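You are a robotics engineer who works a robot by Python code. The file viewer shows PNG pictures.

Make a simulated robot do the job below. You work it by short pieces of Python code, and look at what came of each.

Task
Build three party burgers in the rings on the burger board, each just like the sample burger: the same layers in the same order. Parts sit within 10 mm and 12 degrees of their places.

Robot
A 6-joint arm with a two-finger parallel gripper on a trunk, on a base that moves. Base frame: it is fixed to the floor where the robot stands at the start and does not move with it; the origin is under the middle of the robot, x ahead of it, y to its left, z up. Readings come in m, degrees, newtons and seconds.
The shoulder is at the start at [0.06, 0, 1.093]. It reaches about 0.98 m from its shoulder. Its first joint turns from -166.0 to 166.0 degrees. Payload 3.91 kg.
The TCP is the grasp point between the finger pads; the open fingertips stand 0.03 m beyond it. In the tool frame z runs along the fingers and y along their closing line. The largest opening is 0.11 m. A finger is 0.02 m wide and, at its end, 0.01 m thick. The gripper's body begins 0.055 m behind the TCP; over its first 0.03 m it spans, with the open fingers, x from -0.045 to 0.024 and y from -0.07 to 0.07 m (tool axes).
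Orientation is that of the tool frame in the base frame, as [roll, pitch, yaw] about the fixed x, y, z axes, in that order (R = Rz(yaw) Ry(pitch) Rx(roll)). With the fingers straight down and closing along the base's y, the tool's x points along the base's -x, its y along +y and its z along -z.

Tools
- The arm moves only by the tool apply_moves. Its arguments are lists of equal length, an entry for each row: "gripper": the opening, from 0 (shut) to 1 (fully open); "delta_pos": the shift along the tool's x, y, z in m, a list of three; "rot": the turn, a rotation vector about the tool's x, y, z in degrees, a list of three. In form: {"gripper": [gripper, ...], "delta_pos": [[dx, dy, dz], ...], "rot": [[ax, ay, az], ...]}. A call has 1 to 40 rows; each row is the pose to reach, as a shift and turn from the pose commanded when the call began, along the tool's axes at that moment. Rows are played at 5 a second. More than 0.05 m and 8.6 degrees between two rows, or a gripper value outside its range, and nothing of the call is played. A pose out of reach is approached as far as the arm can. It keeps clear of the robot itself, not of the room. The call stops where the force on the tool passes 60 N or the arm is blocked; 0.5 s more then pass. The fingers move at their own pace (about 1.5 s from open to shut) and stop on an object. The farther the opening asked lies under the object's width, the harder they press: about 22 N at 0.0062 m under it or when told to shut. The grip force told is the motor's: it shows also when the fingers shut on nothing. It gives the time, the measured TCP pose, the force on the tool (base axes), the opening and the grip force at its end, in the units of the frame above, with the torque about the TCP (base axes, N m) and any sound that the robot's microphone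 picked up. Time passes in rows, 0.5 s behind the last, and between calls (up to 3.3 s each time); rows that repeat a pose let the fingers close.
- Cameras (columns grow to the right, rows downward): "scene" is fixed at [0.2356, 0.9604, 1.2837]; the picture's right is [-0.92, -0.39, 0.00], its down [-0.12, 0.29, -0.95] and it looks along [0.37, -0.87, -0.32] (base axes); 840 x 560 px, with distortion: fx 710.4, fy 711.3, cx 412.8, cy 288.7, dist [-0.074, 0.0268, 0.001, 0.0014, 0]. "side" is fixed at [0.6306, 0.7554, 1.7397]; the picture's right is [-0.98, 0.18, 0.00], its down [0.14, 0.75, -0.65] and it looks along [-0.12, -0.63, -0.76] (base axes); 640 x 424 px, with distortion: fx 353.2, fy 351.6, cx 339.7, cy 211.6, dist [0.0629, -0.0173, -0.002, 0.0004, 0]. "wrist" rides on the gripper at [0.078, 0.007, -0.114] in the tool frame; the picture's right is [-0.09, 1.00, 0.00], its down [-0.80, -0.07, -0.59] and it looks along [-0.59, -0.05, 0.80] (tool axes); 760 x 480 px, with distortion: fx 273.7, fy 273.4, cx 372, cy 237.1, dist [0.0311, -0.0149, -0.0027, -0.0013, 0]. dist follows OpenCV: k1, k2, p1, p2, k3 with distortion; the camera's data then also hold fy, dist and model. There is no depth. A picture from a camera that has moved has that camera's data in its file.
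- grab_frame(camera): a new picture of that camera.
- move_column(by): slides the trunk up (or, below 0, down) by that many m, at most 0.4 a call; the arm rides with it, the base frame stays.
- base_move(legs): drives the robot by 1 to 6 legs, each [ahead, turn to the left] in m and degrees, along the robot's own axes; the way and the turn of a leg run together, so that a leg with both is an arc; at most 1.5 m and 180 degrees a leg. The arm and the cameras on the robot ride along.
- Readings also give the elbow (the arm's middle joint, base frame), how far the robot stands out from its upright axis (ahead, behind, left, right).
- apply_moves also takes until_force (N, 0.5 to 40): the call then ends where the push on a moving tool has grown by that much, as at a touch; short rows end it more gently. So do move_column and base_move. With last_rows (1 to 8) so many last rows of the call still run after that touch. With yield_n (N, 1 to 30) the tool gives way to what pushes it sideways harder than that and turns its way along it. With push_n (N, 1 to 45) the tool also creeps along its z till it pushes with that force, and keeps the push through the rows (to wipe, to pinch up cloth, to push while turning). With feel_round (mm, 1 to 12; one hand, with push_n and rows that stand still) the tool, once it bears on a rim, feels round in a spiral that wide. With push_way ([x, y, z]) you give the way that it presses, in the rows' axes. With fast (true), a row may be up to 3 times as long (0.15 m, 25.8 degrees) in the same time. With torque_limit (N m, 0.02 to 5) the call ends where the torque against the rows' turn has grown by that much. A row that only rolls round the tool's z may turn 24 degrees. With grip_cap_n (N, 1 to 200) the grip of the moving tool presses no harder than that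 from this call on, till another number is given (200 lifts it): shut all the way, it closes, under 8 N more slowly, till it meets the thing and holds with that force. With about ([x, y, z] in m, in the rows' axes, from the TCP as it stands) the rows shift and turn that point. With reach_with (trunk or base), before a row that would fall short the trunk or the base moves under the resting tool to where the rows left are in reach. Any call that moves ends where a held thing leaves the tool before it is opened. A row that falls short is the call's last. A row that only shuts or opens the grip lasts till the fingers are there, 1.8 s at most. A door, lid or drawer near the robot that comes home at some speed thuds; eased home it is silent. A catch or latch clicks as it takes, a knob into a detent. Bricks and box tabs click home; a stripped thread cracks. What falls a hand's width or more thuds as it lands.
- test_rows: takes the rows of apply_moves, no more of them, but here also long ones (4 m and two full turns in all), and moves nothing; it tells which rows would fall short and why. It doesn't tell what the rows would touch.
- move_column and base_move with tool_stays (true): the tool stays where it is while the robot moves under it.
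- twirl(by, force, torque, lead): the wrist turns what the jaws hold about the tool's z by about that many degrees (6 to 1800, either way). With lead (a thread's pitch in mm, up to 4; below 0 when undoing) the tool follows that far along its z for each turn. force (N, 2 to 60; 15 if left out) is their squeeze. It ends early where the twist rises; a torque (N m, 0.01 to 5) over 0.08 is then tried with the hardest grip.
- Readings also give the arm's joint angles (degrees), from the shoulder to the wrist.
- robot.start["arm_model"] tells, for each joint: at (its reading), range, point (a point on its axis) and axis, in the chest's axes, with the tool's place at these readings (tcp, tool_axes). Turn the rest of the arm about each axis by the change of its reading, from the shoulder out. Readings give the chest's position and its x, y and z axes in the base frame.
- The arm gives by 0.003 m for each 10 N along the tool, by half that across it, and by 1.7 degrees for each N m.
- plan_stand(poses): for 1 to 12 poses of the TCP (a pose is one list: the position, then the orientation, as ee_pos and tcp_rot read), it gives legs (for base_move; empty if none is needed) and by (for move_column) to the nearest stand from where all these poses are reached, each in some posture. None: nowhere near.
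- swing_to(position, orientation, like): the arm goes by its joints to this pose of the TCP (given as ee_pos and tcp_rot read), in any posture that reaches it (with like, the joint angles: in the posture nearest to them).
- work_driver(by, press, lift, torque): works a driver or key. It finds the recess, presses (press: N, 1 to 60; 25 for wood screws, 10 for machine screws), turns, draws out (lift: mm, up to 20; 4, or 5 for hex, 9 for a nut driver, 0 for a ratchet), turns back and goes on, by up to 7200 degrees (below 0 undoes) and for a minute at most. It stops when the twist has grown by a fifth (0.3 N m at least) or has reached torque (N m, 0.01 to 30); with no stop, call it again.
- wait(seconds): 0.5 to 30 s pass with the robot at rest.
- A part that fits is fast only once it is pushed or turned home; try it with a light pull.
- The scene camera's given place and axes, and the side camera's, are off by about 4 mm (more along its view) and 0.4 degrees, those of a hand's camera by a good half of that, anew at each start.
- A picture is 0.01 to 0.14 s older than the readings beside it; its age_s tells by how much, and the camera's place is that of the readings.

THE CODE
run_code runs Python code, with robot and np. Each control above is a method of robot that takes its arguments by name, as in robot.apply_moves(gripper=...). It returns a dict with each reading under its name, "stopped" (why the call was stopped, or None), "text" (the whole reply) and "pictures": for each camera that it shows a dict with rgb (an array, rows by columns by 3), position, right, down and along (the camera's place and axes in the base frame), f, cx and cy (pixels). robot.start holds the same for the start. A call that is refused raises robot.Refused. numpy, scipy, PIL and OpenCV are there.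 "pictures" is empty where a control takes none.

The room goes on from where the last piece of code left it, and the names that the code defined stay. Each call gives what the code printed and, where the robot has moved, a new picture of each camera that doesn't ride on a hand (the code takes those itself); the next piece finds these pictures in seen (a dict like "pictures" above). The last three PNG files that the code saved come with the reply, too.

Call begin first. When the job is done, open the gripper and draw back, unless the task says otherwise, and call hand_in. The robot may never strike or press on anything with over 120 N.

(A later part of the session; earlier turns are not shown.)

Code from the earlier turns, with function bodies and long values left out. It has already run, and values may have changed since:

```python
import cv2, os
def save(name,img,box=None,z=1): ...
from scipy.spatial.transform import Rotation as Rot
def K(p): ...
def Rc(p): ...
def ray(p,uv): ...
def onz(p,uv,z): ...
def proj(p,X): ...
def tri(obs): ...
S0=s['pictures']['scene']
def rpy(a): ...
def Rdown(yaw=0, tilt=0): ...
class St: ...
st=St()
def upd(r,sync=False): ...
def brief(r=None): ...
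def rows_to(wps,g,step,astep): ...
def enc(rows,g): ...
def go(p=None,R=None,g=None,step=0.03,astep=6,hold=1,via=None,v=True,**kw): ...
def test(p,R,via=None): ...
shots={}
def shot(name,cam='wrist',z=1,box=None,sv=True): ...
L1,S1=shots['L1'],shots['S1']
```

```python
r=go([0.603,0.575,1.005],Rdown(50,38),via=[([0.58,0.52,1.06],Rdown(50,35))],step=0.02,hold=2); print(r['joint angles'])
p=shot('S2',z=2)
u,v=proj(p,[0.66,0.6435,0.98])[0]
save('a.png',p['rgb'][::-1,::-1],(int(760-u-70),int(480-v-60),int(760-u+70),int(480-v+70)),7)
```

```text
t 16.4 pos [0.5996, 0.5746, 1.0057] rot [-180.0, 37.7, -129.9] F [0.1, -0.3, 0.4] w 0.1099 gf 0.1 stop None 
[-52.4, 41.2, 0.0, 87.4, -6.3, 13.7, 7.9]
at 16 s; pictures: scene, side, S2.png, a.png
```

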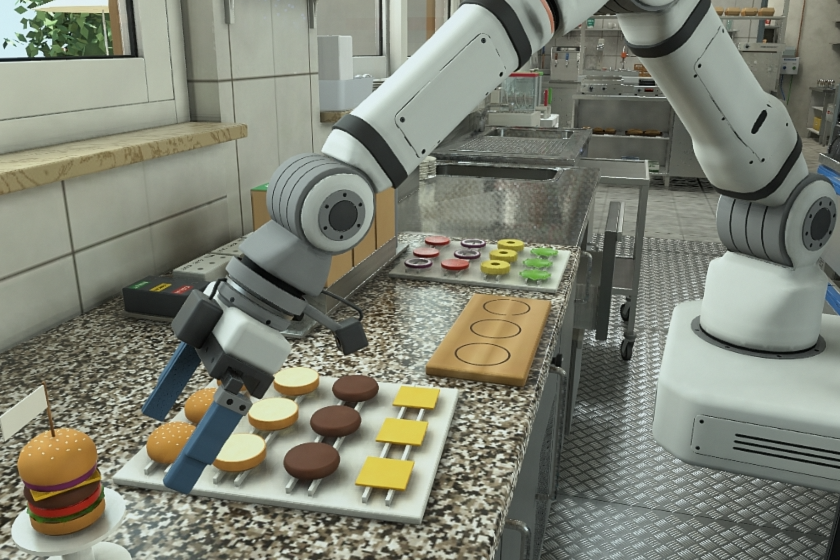

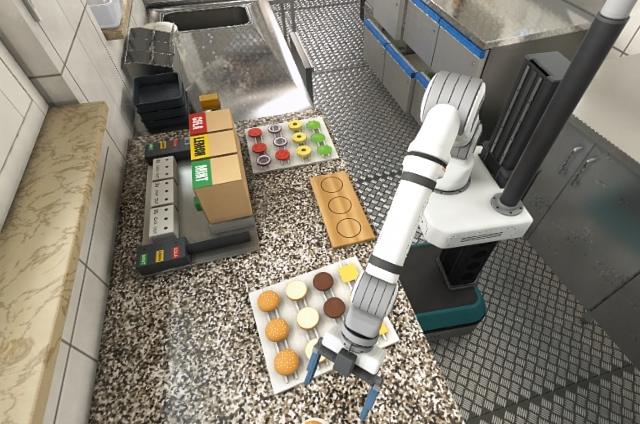

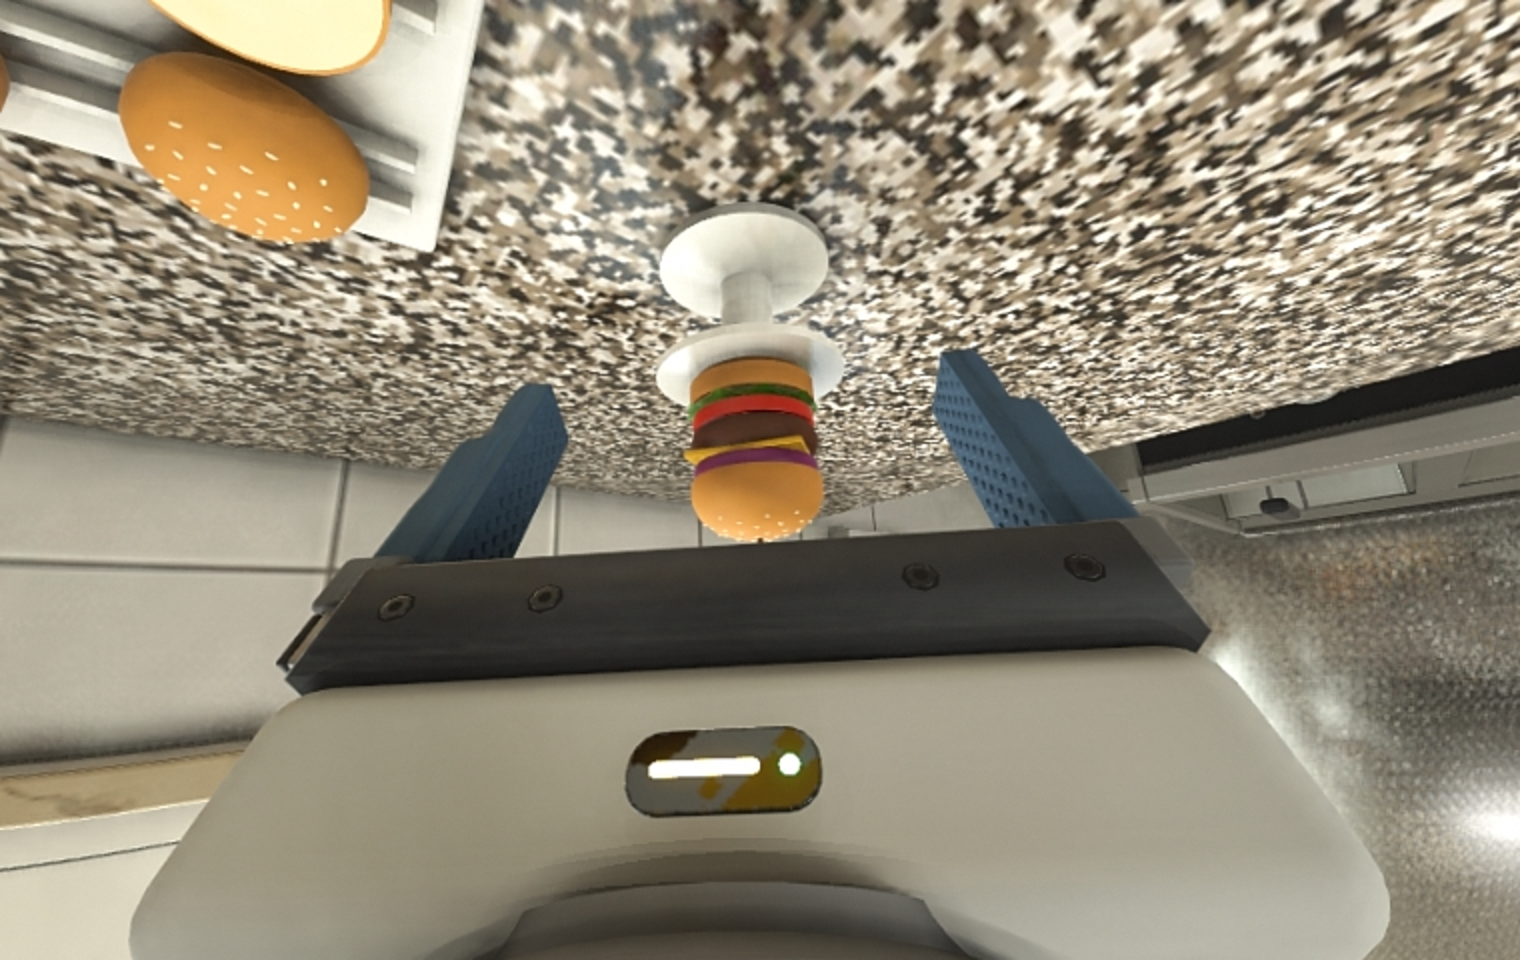

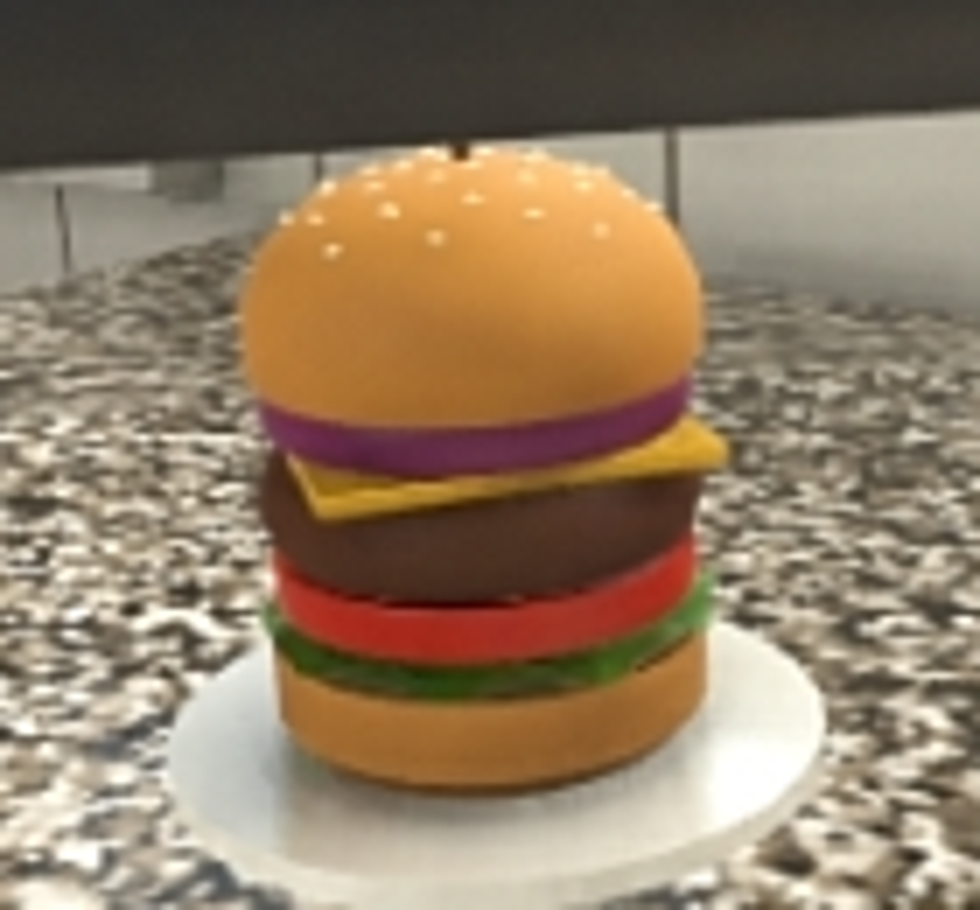

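```python
r=go([0.58,0.50,1.07],Rdown(40,20),step=0.02,hold=2); shot('L2',sv=False)
r=go([0.68,0.40,1.02],Rdown(12),hold=3); shot('L3',z=2)
r=go([0.53,0.36,1.02],Rdown(12),hold=3); shot('L4',z=2)
r=go([0.57,0.40,1.05],Rdown(100),hold=3); shot('L5',z=2); print(r['joint angles'])
r=go([0.57,0.33,1.05],Rdown(-78),via=[([0.57,0.36,1.06],Rdown(10))],hold=3); shot('L6',sv=False); print(r['joint angles'])
```

```text
t 18.2 pos [0.5775, 0.4993, 1.0699] rot [-180.0, 19.9, -140.0] F [-0.1, -0.4, 0.3] w 0.1099 gf 0.0 stop None 
t 20.2 pos [0.6772, 0.4009, 1.0197] rot [180.0, 0.2, -168.0] F [1.2, -0.2, -0.7] w 0.1099 gf 0.2 stop None 
t 22.3 pos [0.5277, 0.3609, 1.0199] rot [180.0, 0.2, -168.0] F [0.7, 0.2, 0.0] w 0.1099 gf 0.1 stop None 
t 25.9 pos [0.5672, 0.4001, 1.049] rot [-180.0, 0.0, -80.0] F [-1.4, -0.1, 1.4] w 0.1099 gf 0.2 stop None 
[-43.7, 31.6, 0.0, 89.6, 0.0, 58.8, -56.3]
t 32.6 pos [0.5677, 0.33, 1.0489] rot [-179.9, -0.1, 102.0] F [0.3, -0.3, -0.3] w 0.1099 gf 0.0 stop None 
[-38.3, 25.8, 0.0, 99.3, 0.1, 55.0, 116.3]
at 33 s; pictures: scene, side, L3.png, L4.png, L5.png
```

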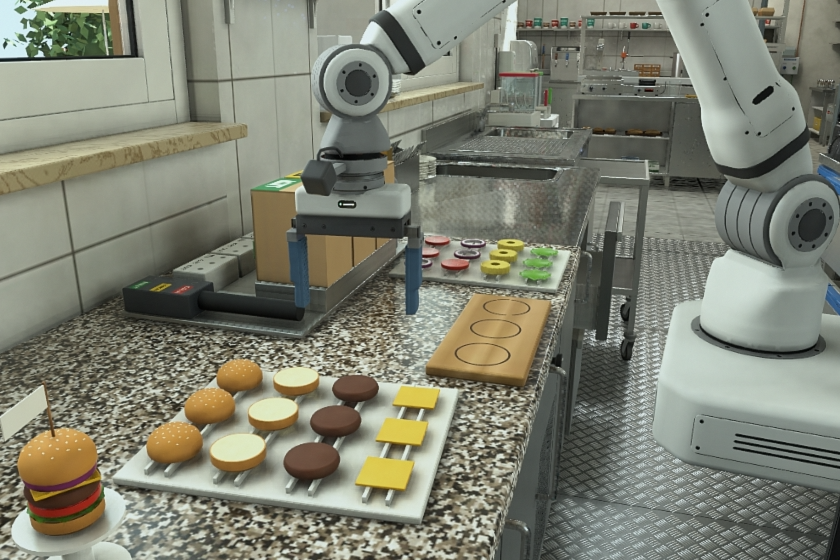

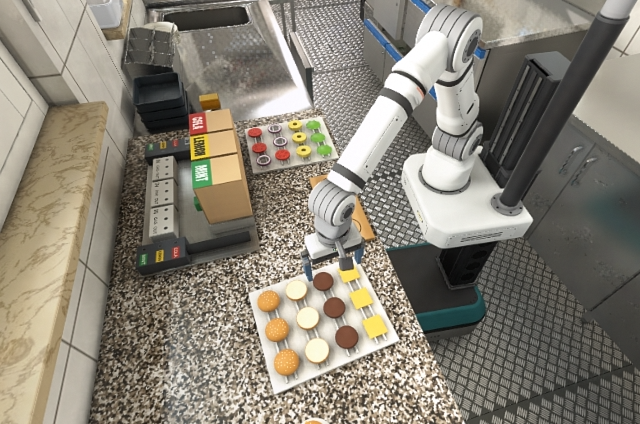

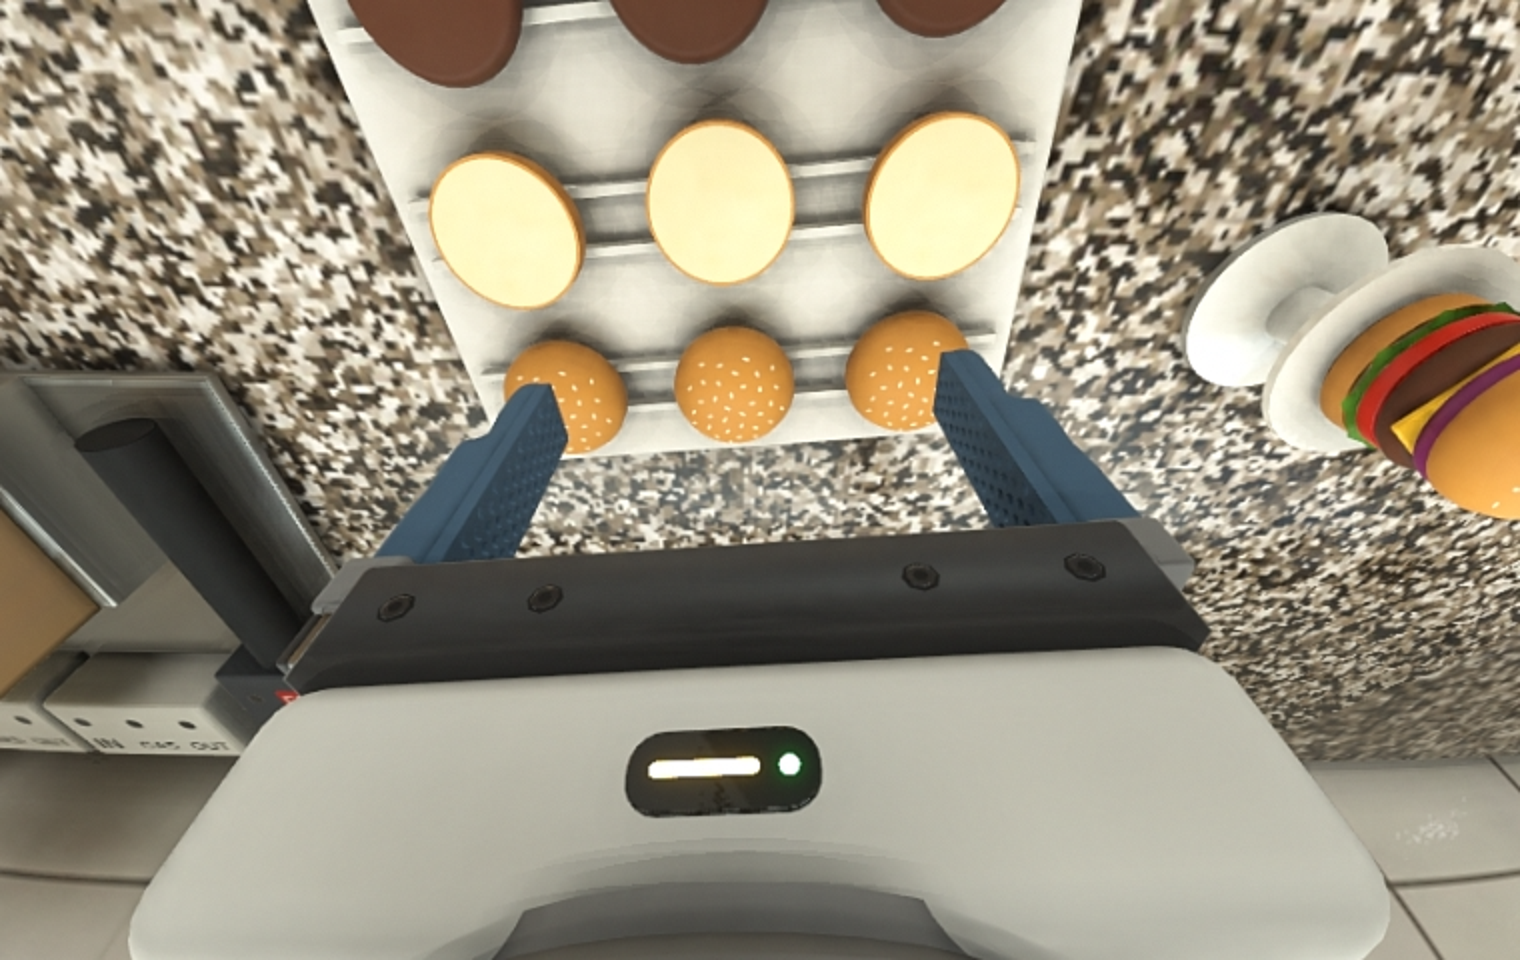

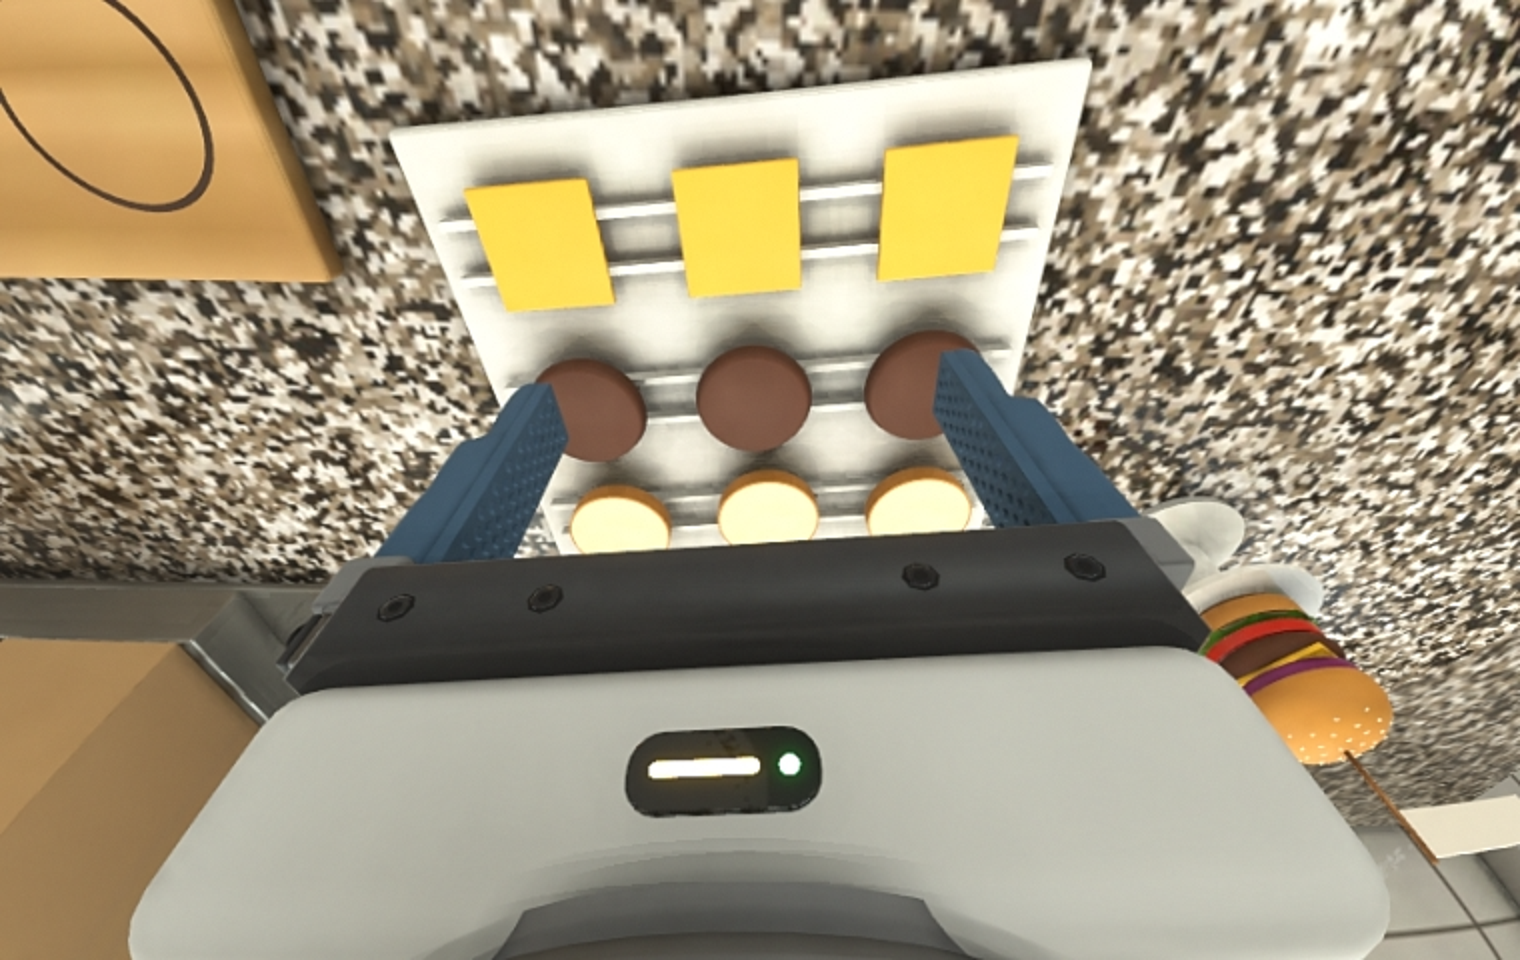

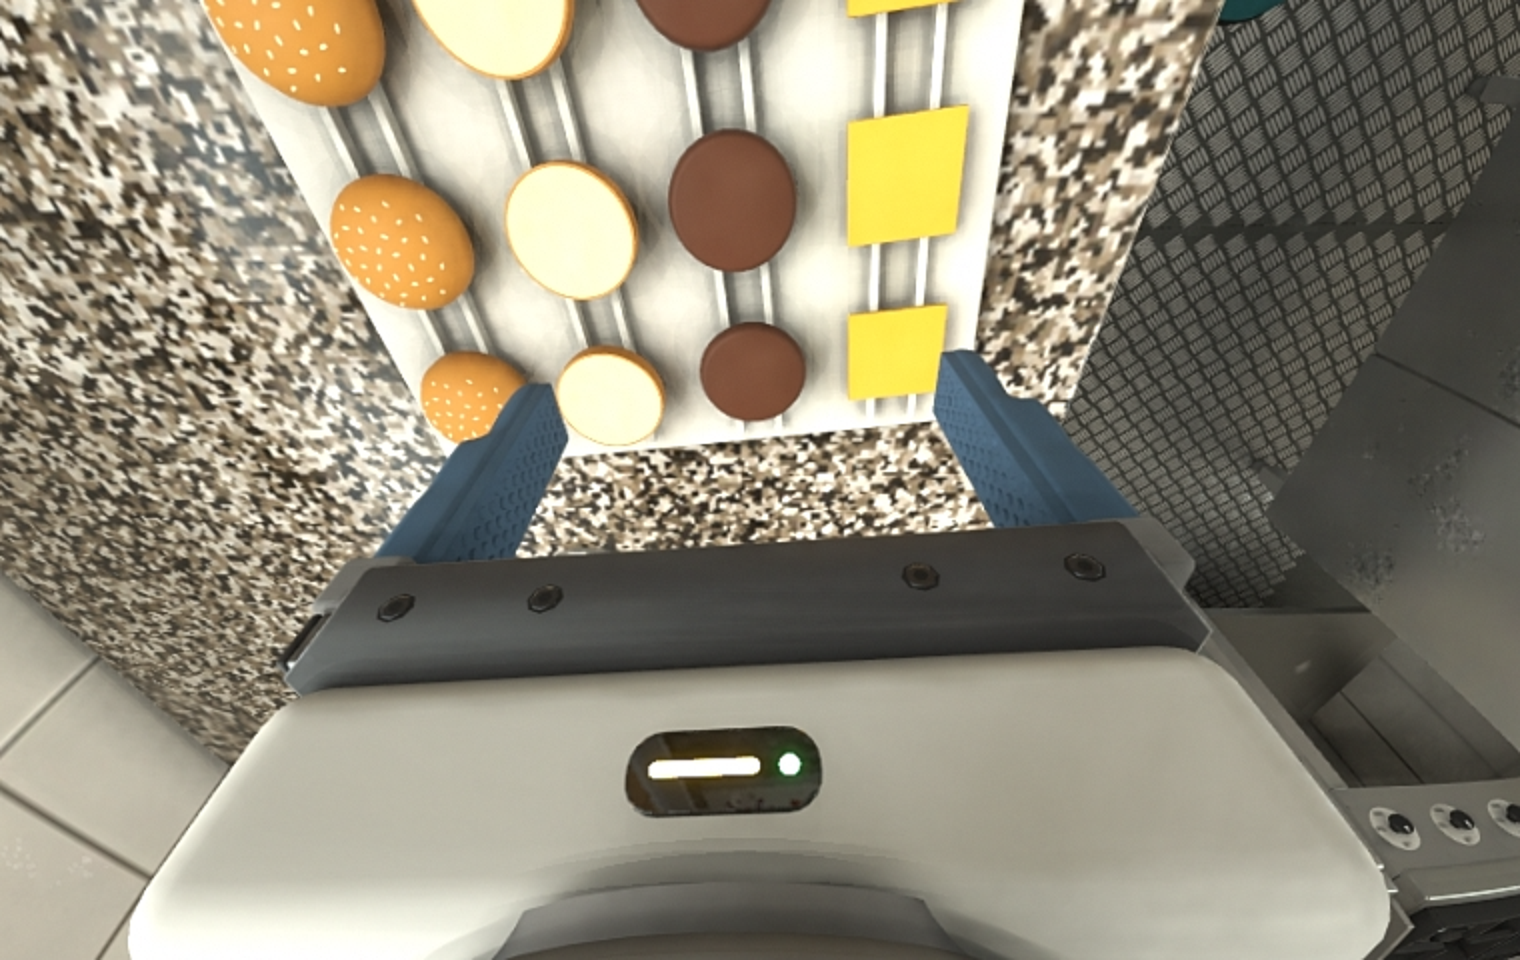

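```python
st.p=st.p+np.array([-0.0026,0.0003,-0.0003])
r=go([0.54,0.08,1.05],Rdown(-84),hold=3); shot('B1',sv=False)
r=go([0.53,0.03,1.05],Rdown(6),hold=3); shot('B2',z=2)
r=go([0.56,0.0,1.05],Rdown(96),hold=3); shot('B3',sv=False)
r=go([0.58,-0.30,1.05],Rdown(96),hold=3); shot('R2',z=2); print(r['joint angles'])
r=go([0.54,-0.31,1.02],Rdown(8),hold=3); shot('R3',sv=False)
r=go([0.68,-0.30,1.02],Rdown(8),hold=3); shot('R4',z=2)
r=go([0.60,-0.30,1.05],Rdown(-82),hold=3); shot('R5',sv=False); print(r['joint angles'])
```

```text
t 35.5 pos [0.5405, 0.0795, 1.0508] rot [179.9, 0.0, 96.0] F [0.3, 0.3, 0.3] w 0.1099 gf 0.2 stop None 
t 39.2 pos [0.5304, 0.0298, 1.0498] rot [180.0, -0.2, -173.9] F [0.3, -0.2, -0.2] w 0.1099 gf 0.0 stop None 
t 42.9 pos [0.5616, 0.0002, 1.0518] rot [179.9, -0.1, -83.9] F [0.5, 0.0, 0.2] w 0.1099 gf 0.0 stop None 
t 45.8 pos [0.5814, -0.3005, 1.0496] rot [179.9, -0.1, -83.9] F [1.2, -0.3, -0.4] w 0.1099 gf 0.1 stop None 
[34.8, 24.9, 0.0, 100.6, -0.2, 54.5, -130.8]
t 49.5 pos [0.5404, -0.3111, 1.0197] rot [-180.0, 0.0, -172.0] F [-0.6, -0.5, 0.4] w 0.1099 gf 0.0 stop None 
t 51.2 pos [0.6809, -0.2987, 1.02] rot [-180.0, -0.1, -171.9] F [0.8, -0.1, 0.1] w 0.1099 gf 0.0 stop None 
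t 54.9 pos [0.6018, -0.3, 1.051] rot [179.8, 0.1, 98.1] F [0.0, 0.0, -0.4] w 0.1099 gf 0.0 stop None 
[33.7, 27.0, 0.0, 97.3, 0.1, 55.5, 48.1]
at 55 s; pictures: scene, side, B2.png, R2.png, R4.png
```

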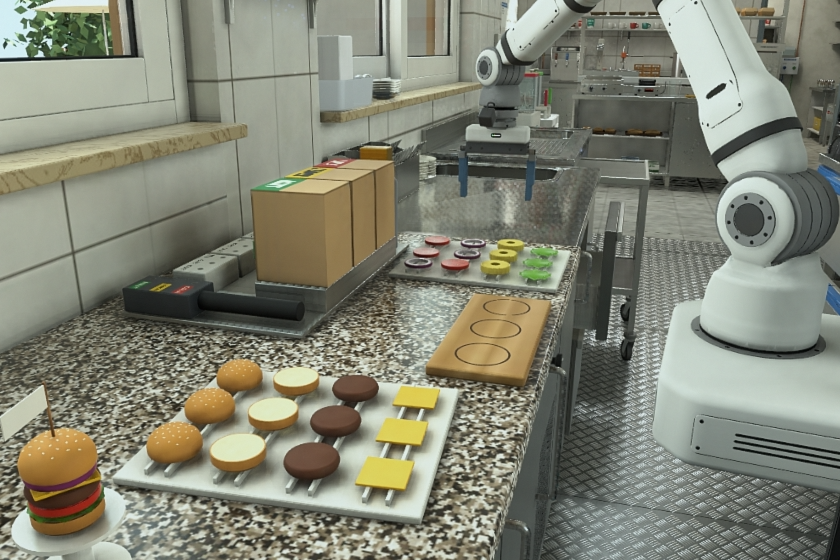

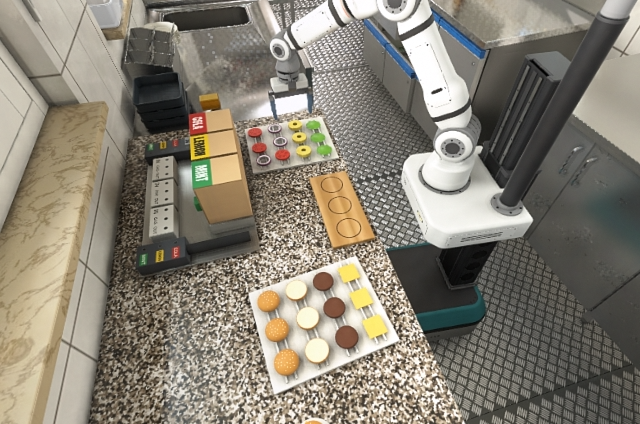

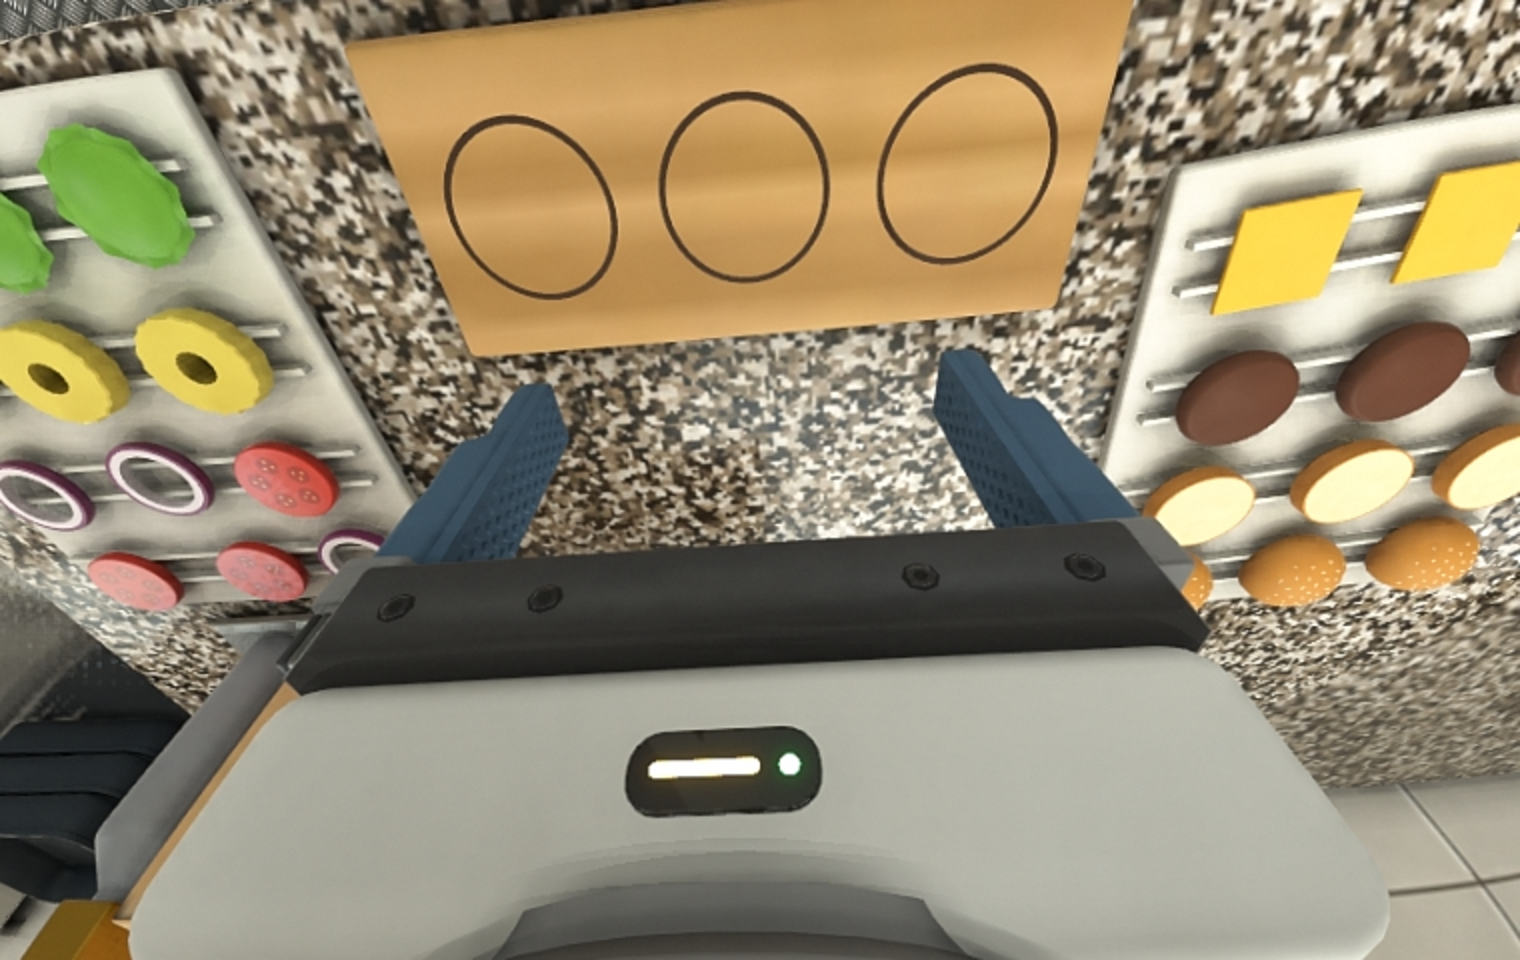

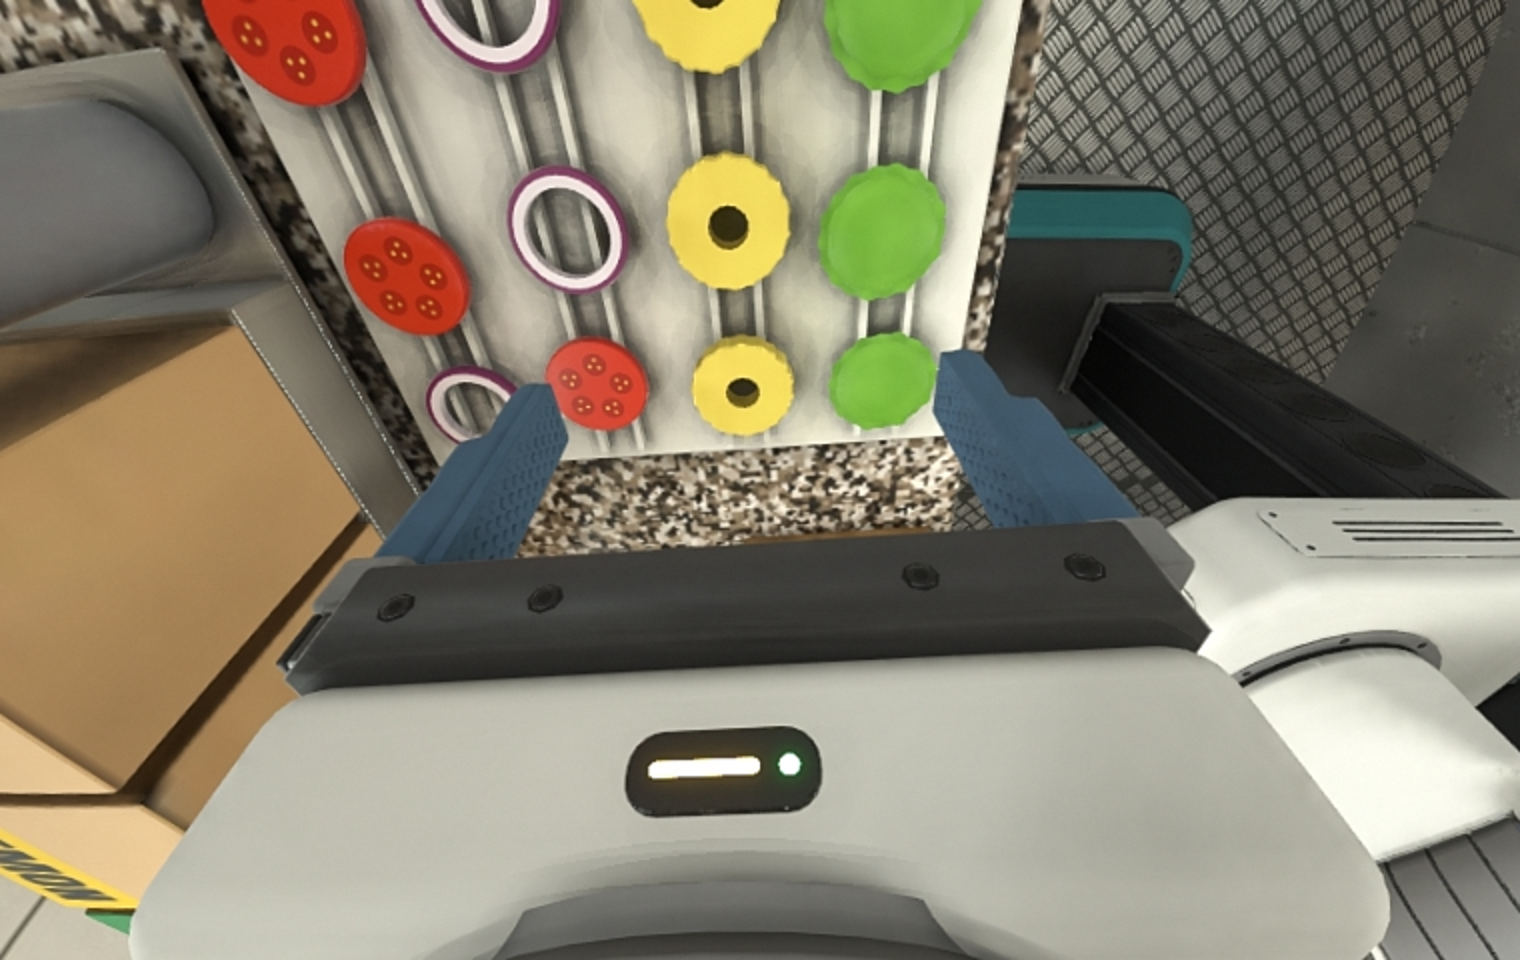

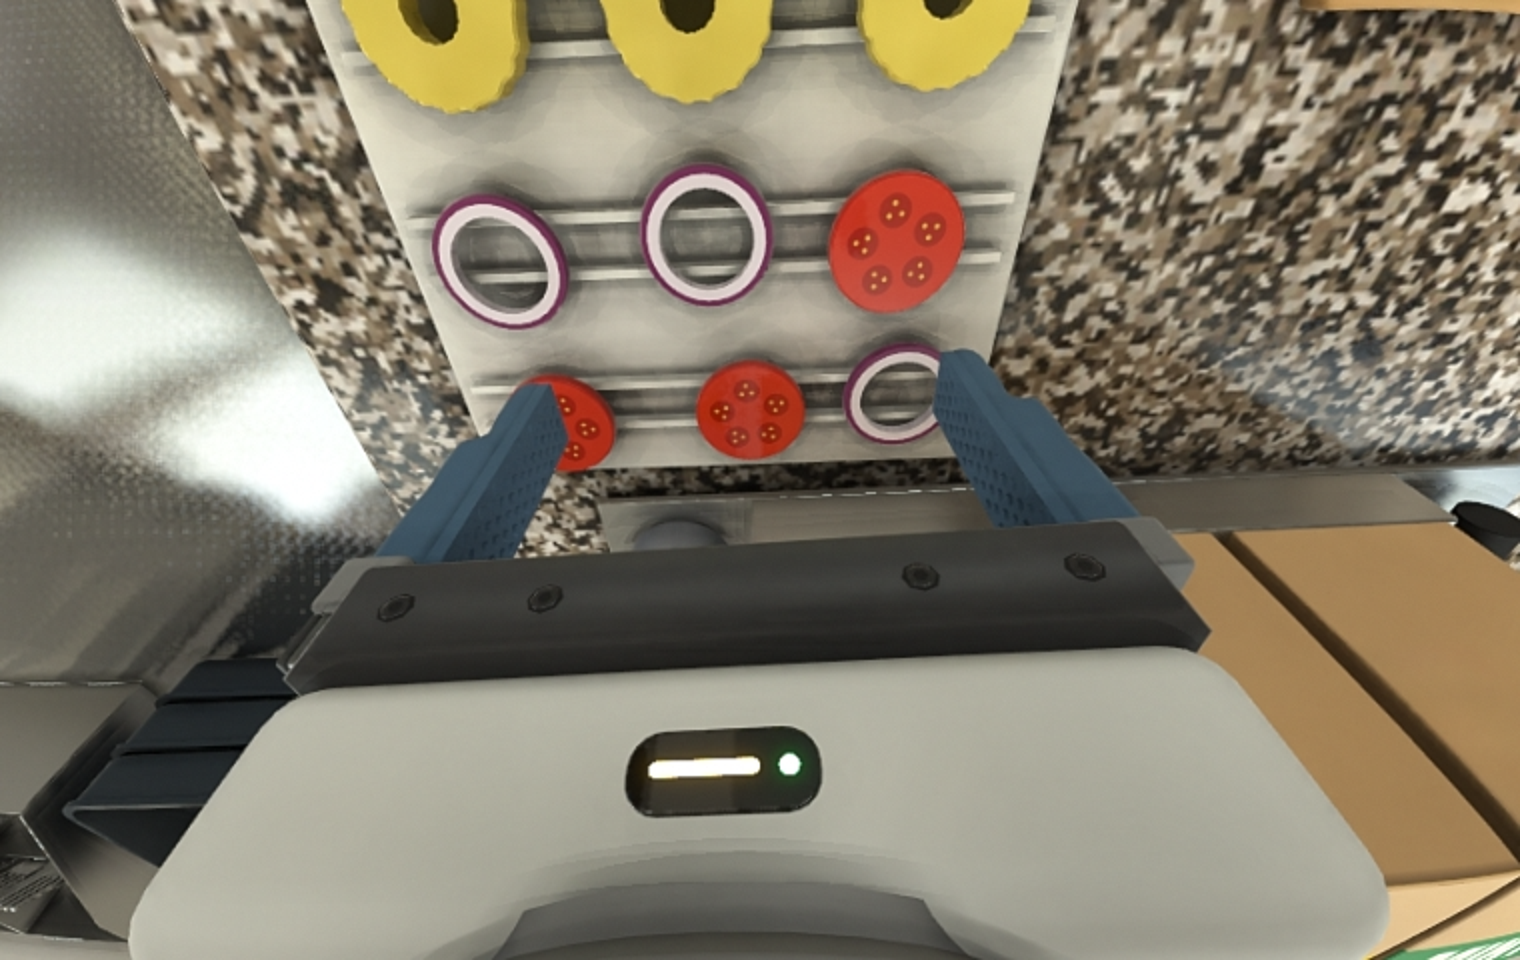

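```python
from scipy.optimize import least_squares
gm=np.full((480,760),255,np.uint8)
cv2.fillPoly(gm,[np.array([(250,186),(282,186),(290,222),(266,270),(490,258),(462,205),(466,170),(494,170),(525,196),(575,252),(602,270),(612,318),(700,440),(700,480),(60,480),(60,450),(135,330),(152,280),(185,270),(222,215)])],0)
def ortho(p,x0,x1,y0,y1,z,res=0.001,mask=gm):
    xs=np.arange(x0,x1,res);ys=np.arange(y0,y1,res)
    X,Y=np.meshgrid(xs,ys,indexing='ij')
    P=np.stack([X,Y,np.full_like(X,z)],-1).reshape(-1,3)
    c=(P-p['position'])@Rc(p).T
    zc=np.maximum(c[:,2],1e-3);x=c[:,0]/zc;y=c[:,1]/zc;r2=x*x+y*y
    k1,k2,p1,p2,k3=p['dist'];f=1+k1*r2+k2*r2*r2
    u=p['f']*(x*f+2*p1*x*y+p2*(r2+2*x*x))+p['cx'];v=p['fy']*(y*f+p1*(r2+2*y*y)+2*p2*x*y)+p['cy']
    bad=(c[:,2]<0.02)|(r2>3.0);u[bad]=-10
    u=u.reshape(X.shape).astype(np.float32);v=v.reshape(X.shape).astype(np.float32)
    im=cv2.remap(p['rgb'],u,v,cv2.INTER_CUBIC)
    if mask is None or mask.shape!=p['rgb'].shape[:2]: mask=np.full(p['rgb'].shape[:2],255,np.uint8)
    m=cv2.remap(mask,u,v,cv2.INTER_NEAREST)
    dist=np.linalg.norm(P-p['position'],axis=1).reshape(X.shape)
    return im,m,dist
names=['L1','S1','S2','L2','L3','L4','L5','L6','B1','B2','B3','R2','R3','R4','R5']
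X0,X1,Y0,Y1=0.36,0.9,-0.5,0.8
O={}
for n in names:
    im,m,d=ortho(shots[n],X0,X1,Y0,Y1,0.885)
    g=cv2.cvtColor(im,cv2.COLOR_RGB2GRAY).astype(np.float32)
    hp=cv2.GaussianBlur(g,(0,0),1.0)-cv2.GaussianBlur(g,(0,0),5)
    O[n]=(hp,(m>0)&(d<0.46))
# mask: only granite
def poly(pts):
    return np.array([((y-Y0)*1000,(x-X0)*1000) for x,y in pts],np.int32)
free=np.zeros_like(O['L1'][0],np.uint8)
cv2.fillPoly(free,[poly([(0.47,-0.44),(0.36,0.79),(0.89,0.79),(0.89,0.22),(0.73,0.2),(0.78,-0.42)])],1)
for pts in [[(0.47,0.205),(0.80,0.27),(0.745,0.55),(0.41,0.485)],[(0.43,-0.15),(0.59,-0.135),(0.555,0.21),(0.40,0.19)],[(0.44,-0.19),(0.78,-0.15),(0.81,-0.44),(0.47,-0.47)],[(0.6,0.58),(0.6,0.8),(0.9,0.8),(0.9,0.58)]]:
    cv2.fillPoly(free,[poly(pts)],0)
tracks=[];h=12;sr=8
for i in range(h+sr,free.shape[0]-h-sr,16):
  for j in range(h+sr,free.shape[1]-h-sr,16):
    if free[i-h:i+h+1,j-h:j+h+1].min()==0: continue
    vis=[n for n in names if O[n][1][i-h-sr:i+h+sr+1,j-h-sr:j+h+sr+1].all()]
    if len(vis)<2: continue
    P=np.array([X0+i/1000,Y0+j/1000,0.885])
    vis.sort(key=lambda n:np.linalg.norm(shots[n]['position']-P))
    T=O[vis[0]][0][i-h:i+h+1,j-h:j+h+1]
    ob=[(vis[0],proj(shots[vis[0]],P)[0])]
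    for n in vis[1:]:
        c=cv2.matchTemplate(O[n][0][i-h-sr:i+h+sr+1,j-h-sr:j+h+sr+1],T,cv2.TM_CCOEFF_NORMED)
        a,b=np.unravel_index(c.argmax(),c.shape)
        if c[a,b]<0.8 or a in(0,2*sr) or b in(0,2*sr): continue
        da=0.5*(c[a-1,b]-c[a+1,b])/(c[a-1,b]-2*c[a,b]+c[a+1,b]);db=0.5*(c[a,b-1]-c[a,b+1])/(c[a,b-1]-2*c[a,b]+c[a,b+1])
        ob.append((n,proj(shots[n],P+np.array([a+da-sr,b+db-sr,0])/1000)[0]))
    if len(ob)>1: tracks.append(ob)
from collections import Counter
print(len(tracks),Counter(n for t in tracks for n,_ in t))
ti=np.array([k for k,t in enumerate(tracks) for _ in t]);ni=np.array([names.index(n) for t in tracks for n,_ in t])
dc=np.array([ray(shots[n],uv)[0]@np.linalg.inv(Rc(shots[n])) for t in tracks for n,uv in t])
def corr(p,he,ps=np.zeros(6)):
    R=Rc(p); q=dict(p)
    pos=p['position']+he[:3]@R; R2=Rot.from_rotvec(he[3:]).as_matrix().T@R
    D=Rot.from_rotvec(ps[3:]).as_matrix()
    q['position']=p['ee']+D@(pos-p['ee'])+ps[:3]; R2=R2@D.T
    q['right'],q['down'],q['along']=R2
    return q
def resid(x,sp=0.0005,sa=0.001):
    he=x[:6];z=x[6];ps=x[7:].reshape(-1,6)
    Q=[corr(shots[n],he,ps[k]) for k,n in enumerate(names)]
    Rs=np.array([Rc(q) for q in Q]);Ps=np.array([q['position'] for q in Q])
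    d=np.einsum('ni,nij->nj',dc,Rs[ni]);o=Ps[ni]
    X=o[:,:2]+d[:,:2]*((z-o[:,2])/d[:,2])[:,None]
    M=np.stack([np.bincount(ti,X[:,k])/np.bincount(ti) for k in (0,1)],1)
    e=(X-M[ti])/0.0003
    return np.r_[e.ravel(),(ps[:,:3]/sp).ravel(),(ps[:,3:]/sa).ravel(),he[:3]/0.003,he[3:]/0.005]
x0=np.r_[np.zeros(6),0.885,np.zeros(6*len(names))]
print('rms0 mm',np.sqrt(np.mean(resid(x0)[:2*len(ti)]**2))*0.3)
sol=least_squares(resid,x0,loss='soft_l1',x_scale=0.001)
print('rms mm',np.sqrt(np.mean(resid(sol.x)[:2*len(ti)]**2))*0.3)
HE=sol.x[:6];ZC=sol.x[6];PS=sol.x[7:].reshape(-1,6)
print('HE',HE[:3]*1000,np.degrees(HE[3:]),'z',ZC)
for n,q in zip(names,PS): print(n,np.round(q[:3]*1000,2),np.round(np.degrees(q[3:]),2))
C={n:corr(shots[n],HE,PS[k]) for k,n in enumerate(names)}
```

```text
362 Counter({'L2': 136, 'L4': 123, 'S2': 102, 'L1': 99, 'S1': 97, 'B3': 91, 'L5': 82, 'B1': 70, 'B2': 61, 'R4': 50, 'L6': 49, 'L3': 42, 'R3': 22, 'R2': 8})
rms0 mm 1.9995193453247253
rms mm 0.04051263908868249
HE [ 0.0965 -0.7701 -0.9682] [-0.3662 -0.0838 -0.0097] z 0.8797471627147279
L1 [-0.61  0.82 -1.28] [0.03 0.02 0.08]
S1 [ 0.05  0.12 -0.94] [ 0.01 -0.    0.01]
S2 [ 0.01 -0.74  0.08] [-0.    0.03  0.01]
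L2 [0.4  0.28 0.68] [ 0.07 -0.07 -0.02]
L3 [ 0.48 -0.89 -0.12] [-0.04  0.01 -0.1 ]
L4 [0.06 0.25 0.09] [-0.   -0.02  0.02]
L5 [-0.7  -0.02  0.57] [-0.    0.02  0.13]
L6 [ 0.24 -0.09  0.89] [ 0.    0.   -0.05]
B1 [-0.26  0.64  0.17] [-0.01  0.01 -0.01]
B2 [-0.1  -0.55 -0.5 ] [-0.02  0.01  0.04]
B3 [-0.04 -0.03  0.07] [ 0.   -0.    0.01]
R2 [ 0.04 -0.06 -0.06] [-0.   -0.01  0.  ]
R3 [ 0.29 -0.29  0.1 ] [ 0.02 -0.   -0.07]
R4 [-0.12  0.31 -0.31] [-0.04  0.03 -0.03]
R5 [0. 0. 0.] [0. 0. 0.]
at 55 s; pictures: none, as the robot has not moved
```

```python
def hsv(im): return cv2.cvtColor(im,cv2.COLOR_RGB2HSV).astype(int)
def chroma(im):
    f=im.astype(np.float32); return (f.max(2)-f.min(2))/(f.max(2)+20)
guess={'bun':[(0.662,0.307),(0.646,0.386),(0.630,0.465)],'patty':[(0.591,0.292),(0.575,0.371),(0.559,0.451)],'top':[(0.735,0.322),(0.718,0.401),(0.702,0.48)],
'cheese':[(0.519,0.277),(0.503,0.357),(0.486,0.438)],'lettuce':[(0.5056,-0.2424),(0.517,-0.322),(0.528,-0.402)],
'tomato':[(0.652,-0.227),(0.736,-0.297),(0.747,-0.3755)],'onion':[(0.7247,-0.2183),(0.663,-0.307),(0.674,-0.386)]}
def mosaic(ns,x0,x1,y0,y1,z,res=0.0005):
    return [ortho(C[n],x0,x1,y0,y1,z,res)[0] for n in ns]
a=mosaic(['L1','L5'],0.44,0.78,0.22,0.54,0.9); save('a.png',np.hstack(a))
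a=mosaic(['R2','R5'],0.46,0.80,-0.47,-0.15,0.9); save('b.png',np.hstack(a))
```

```text
at 55 s; pictures: a.png, b.png
```

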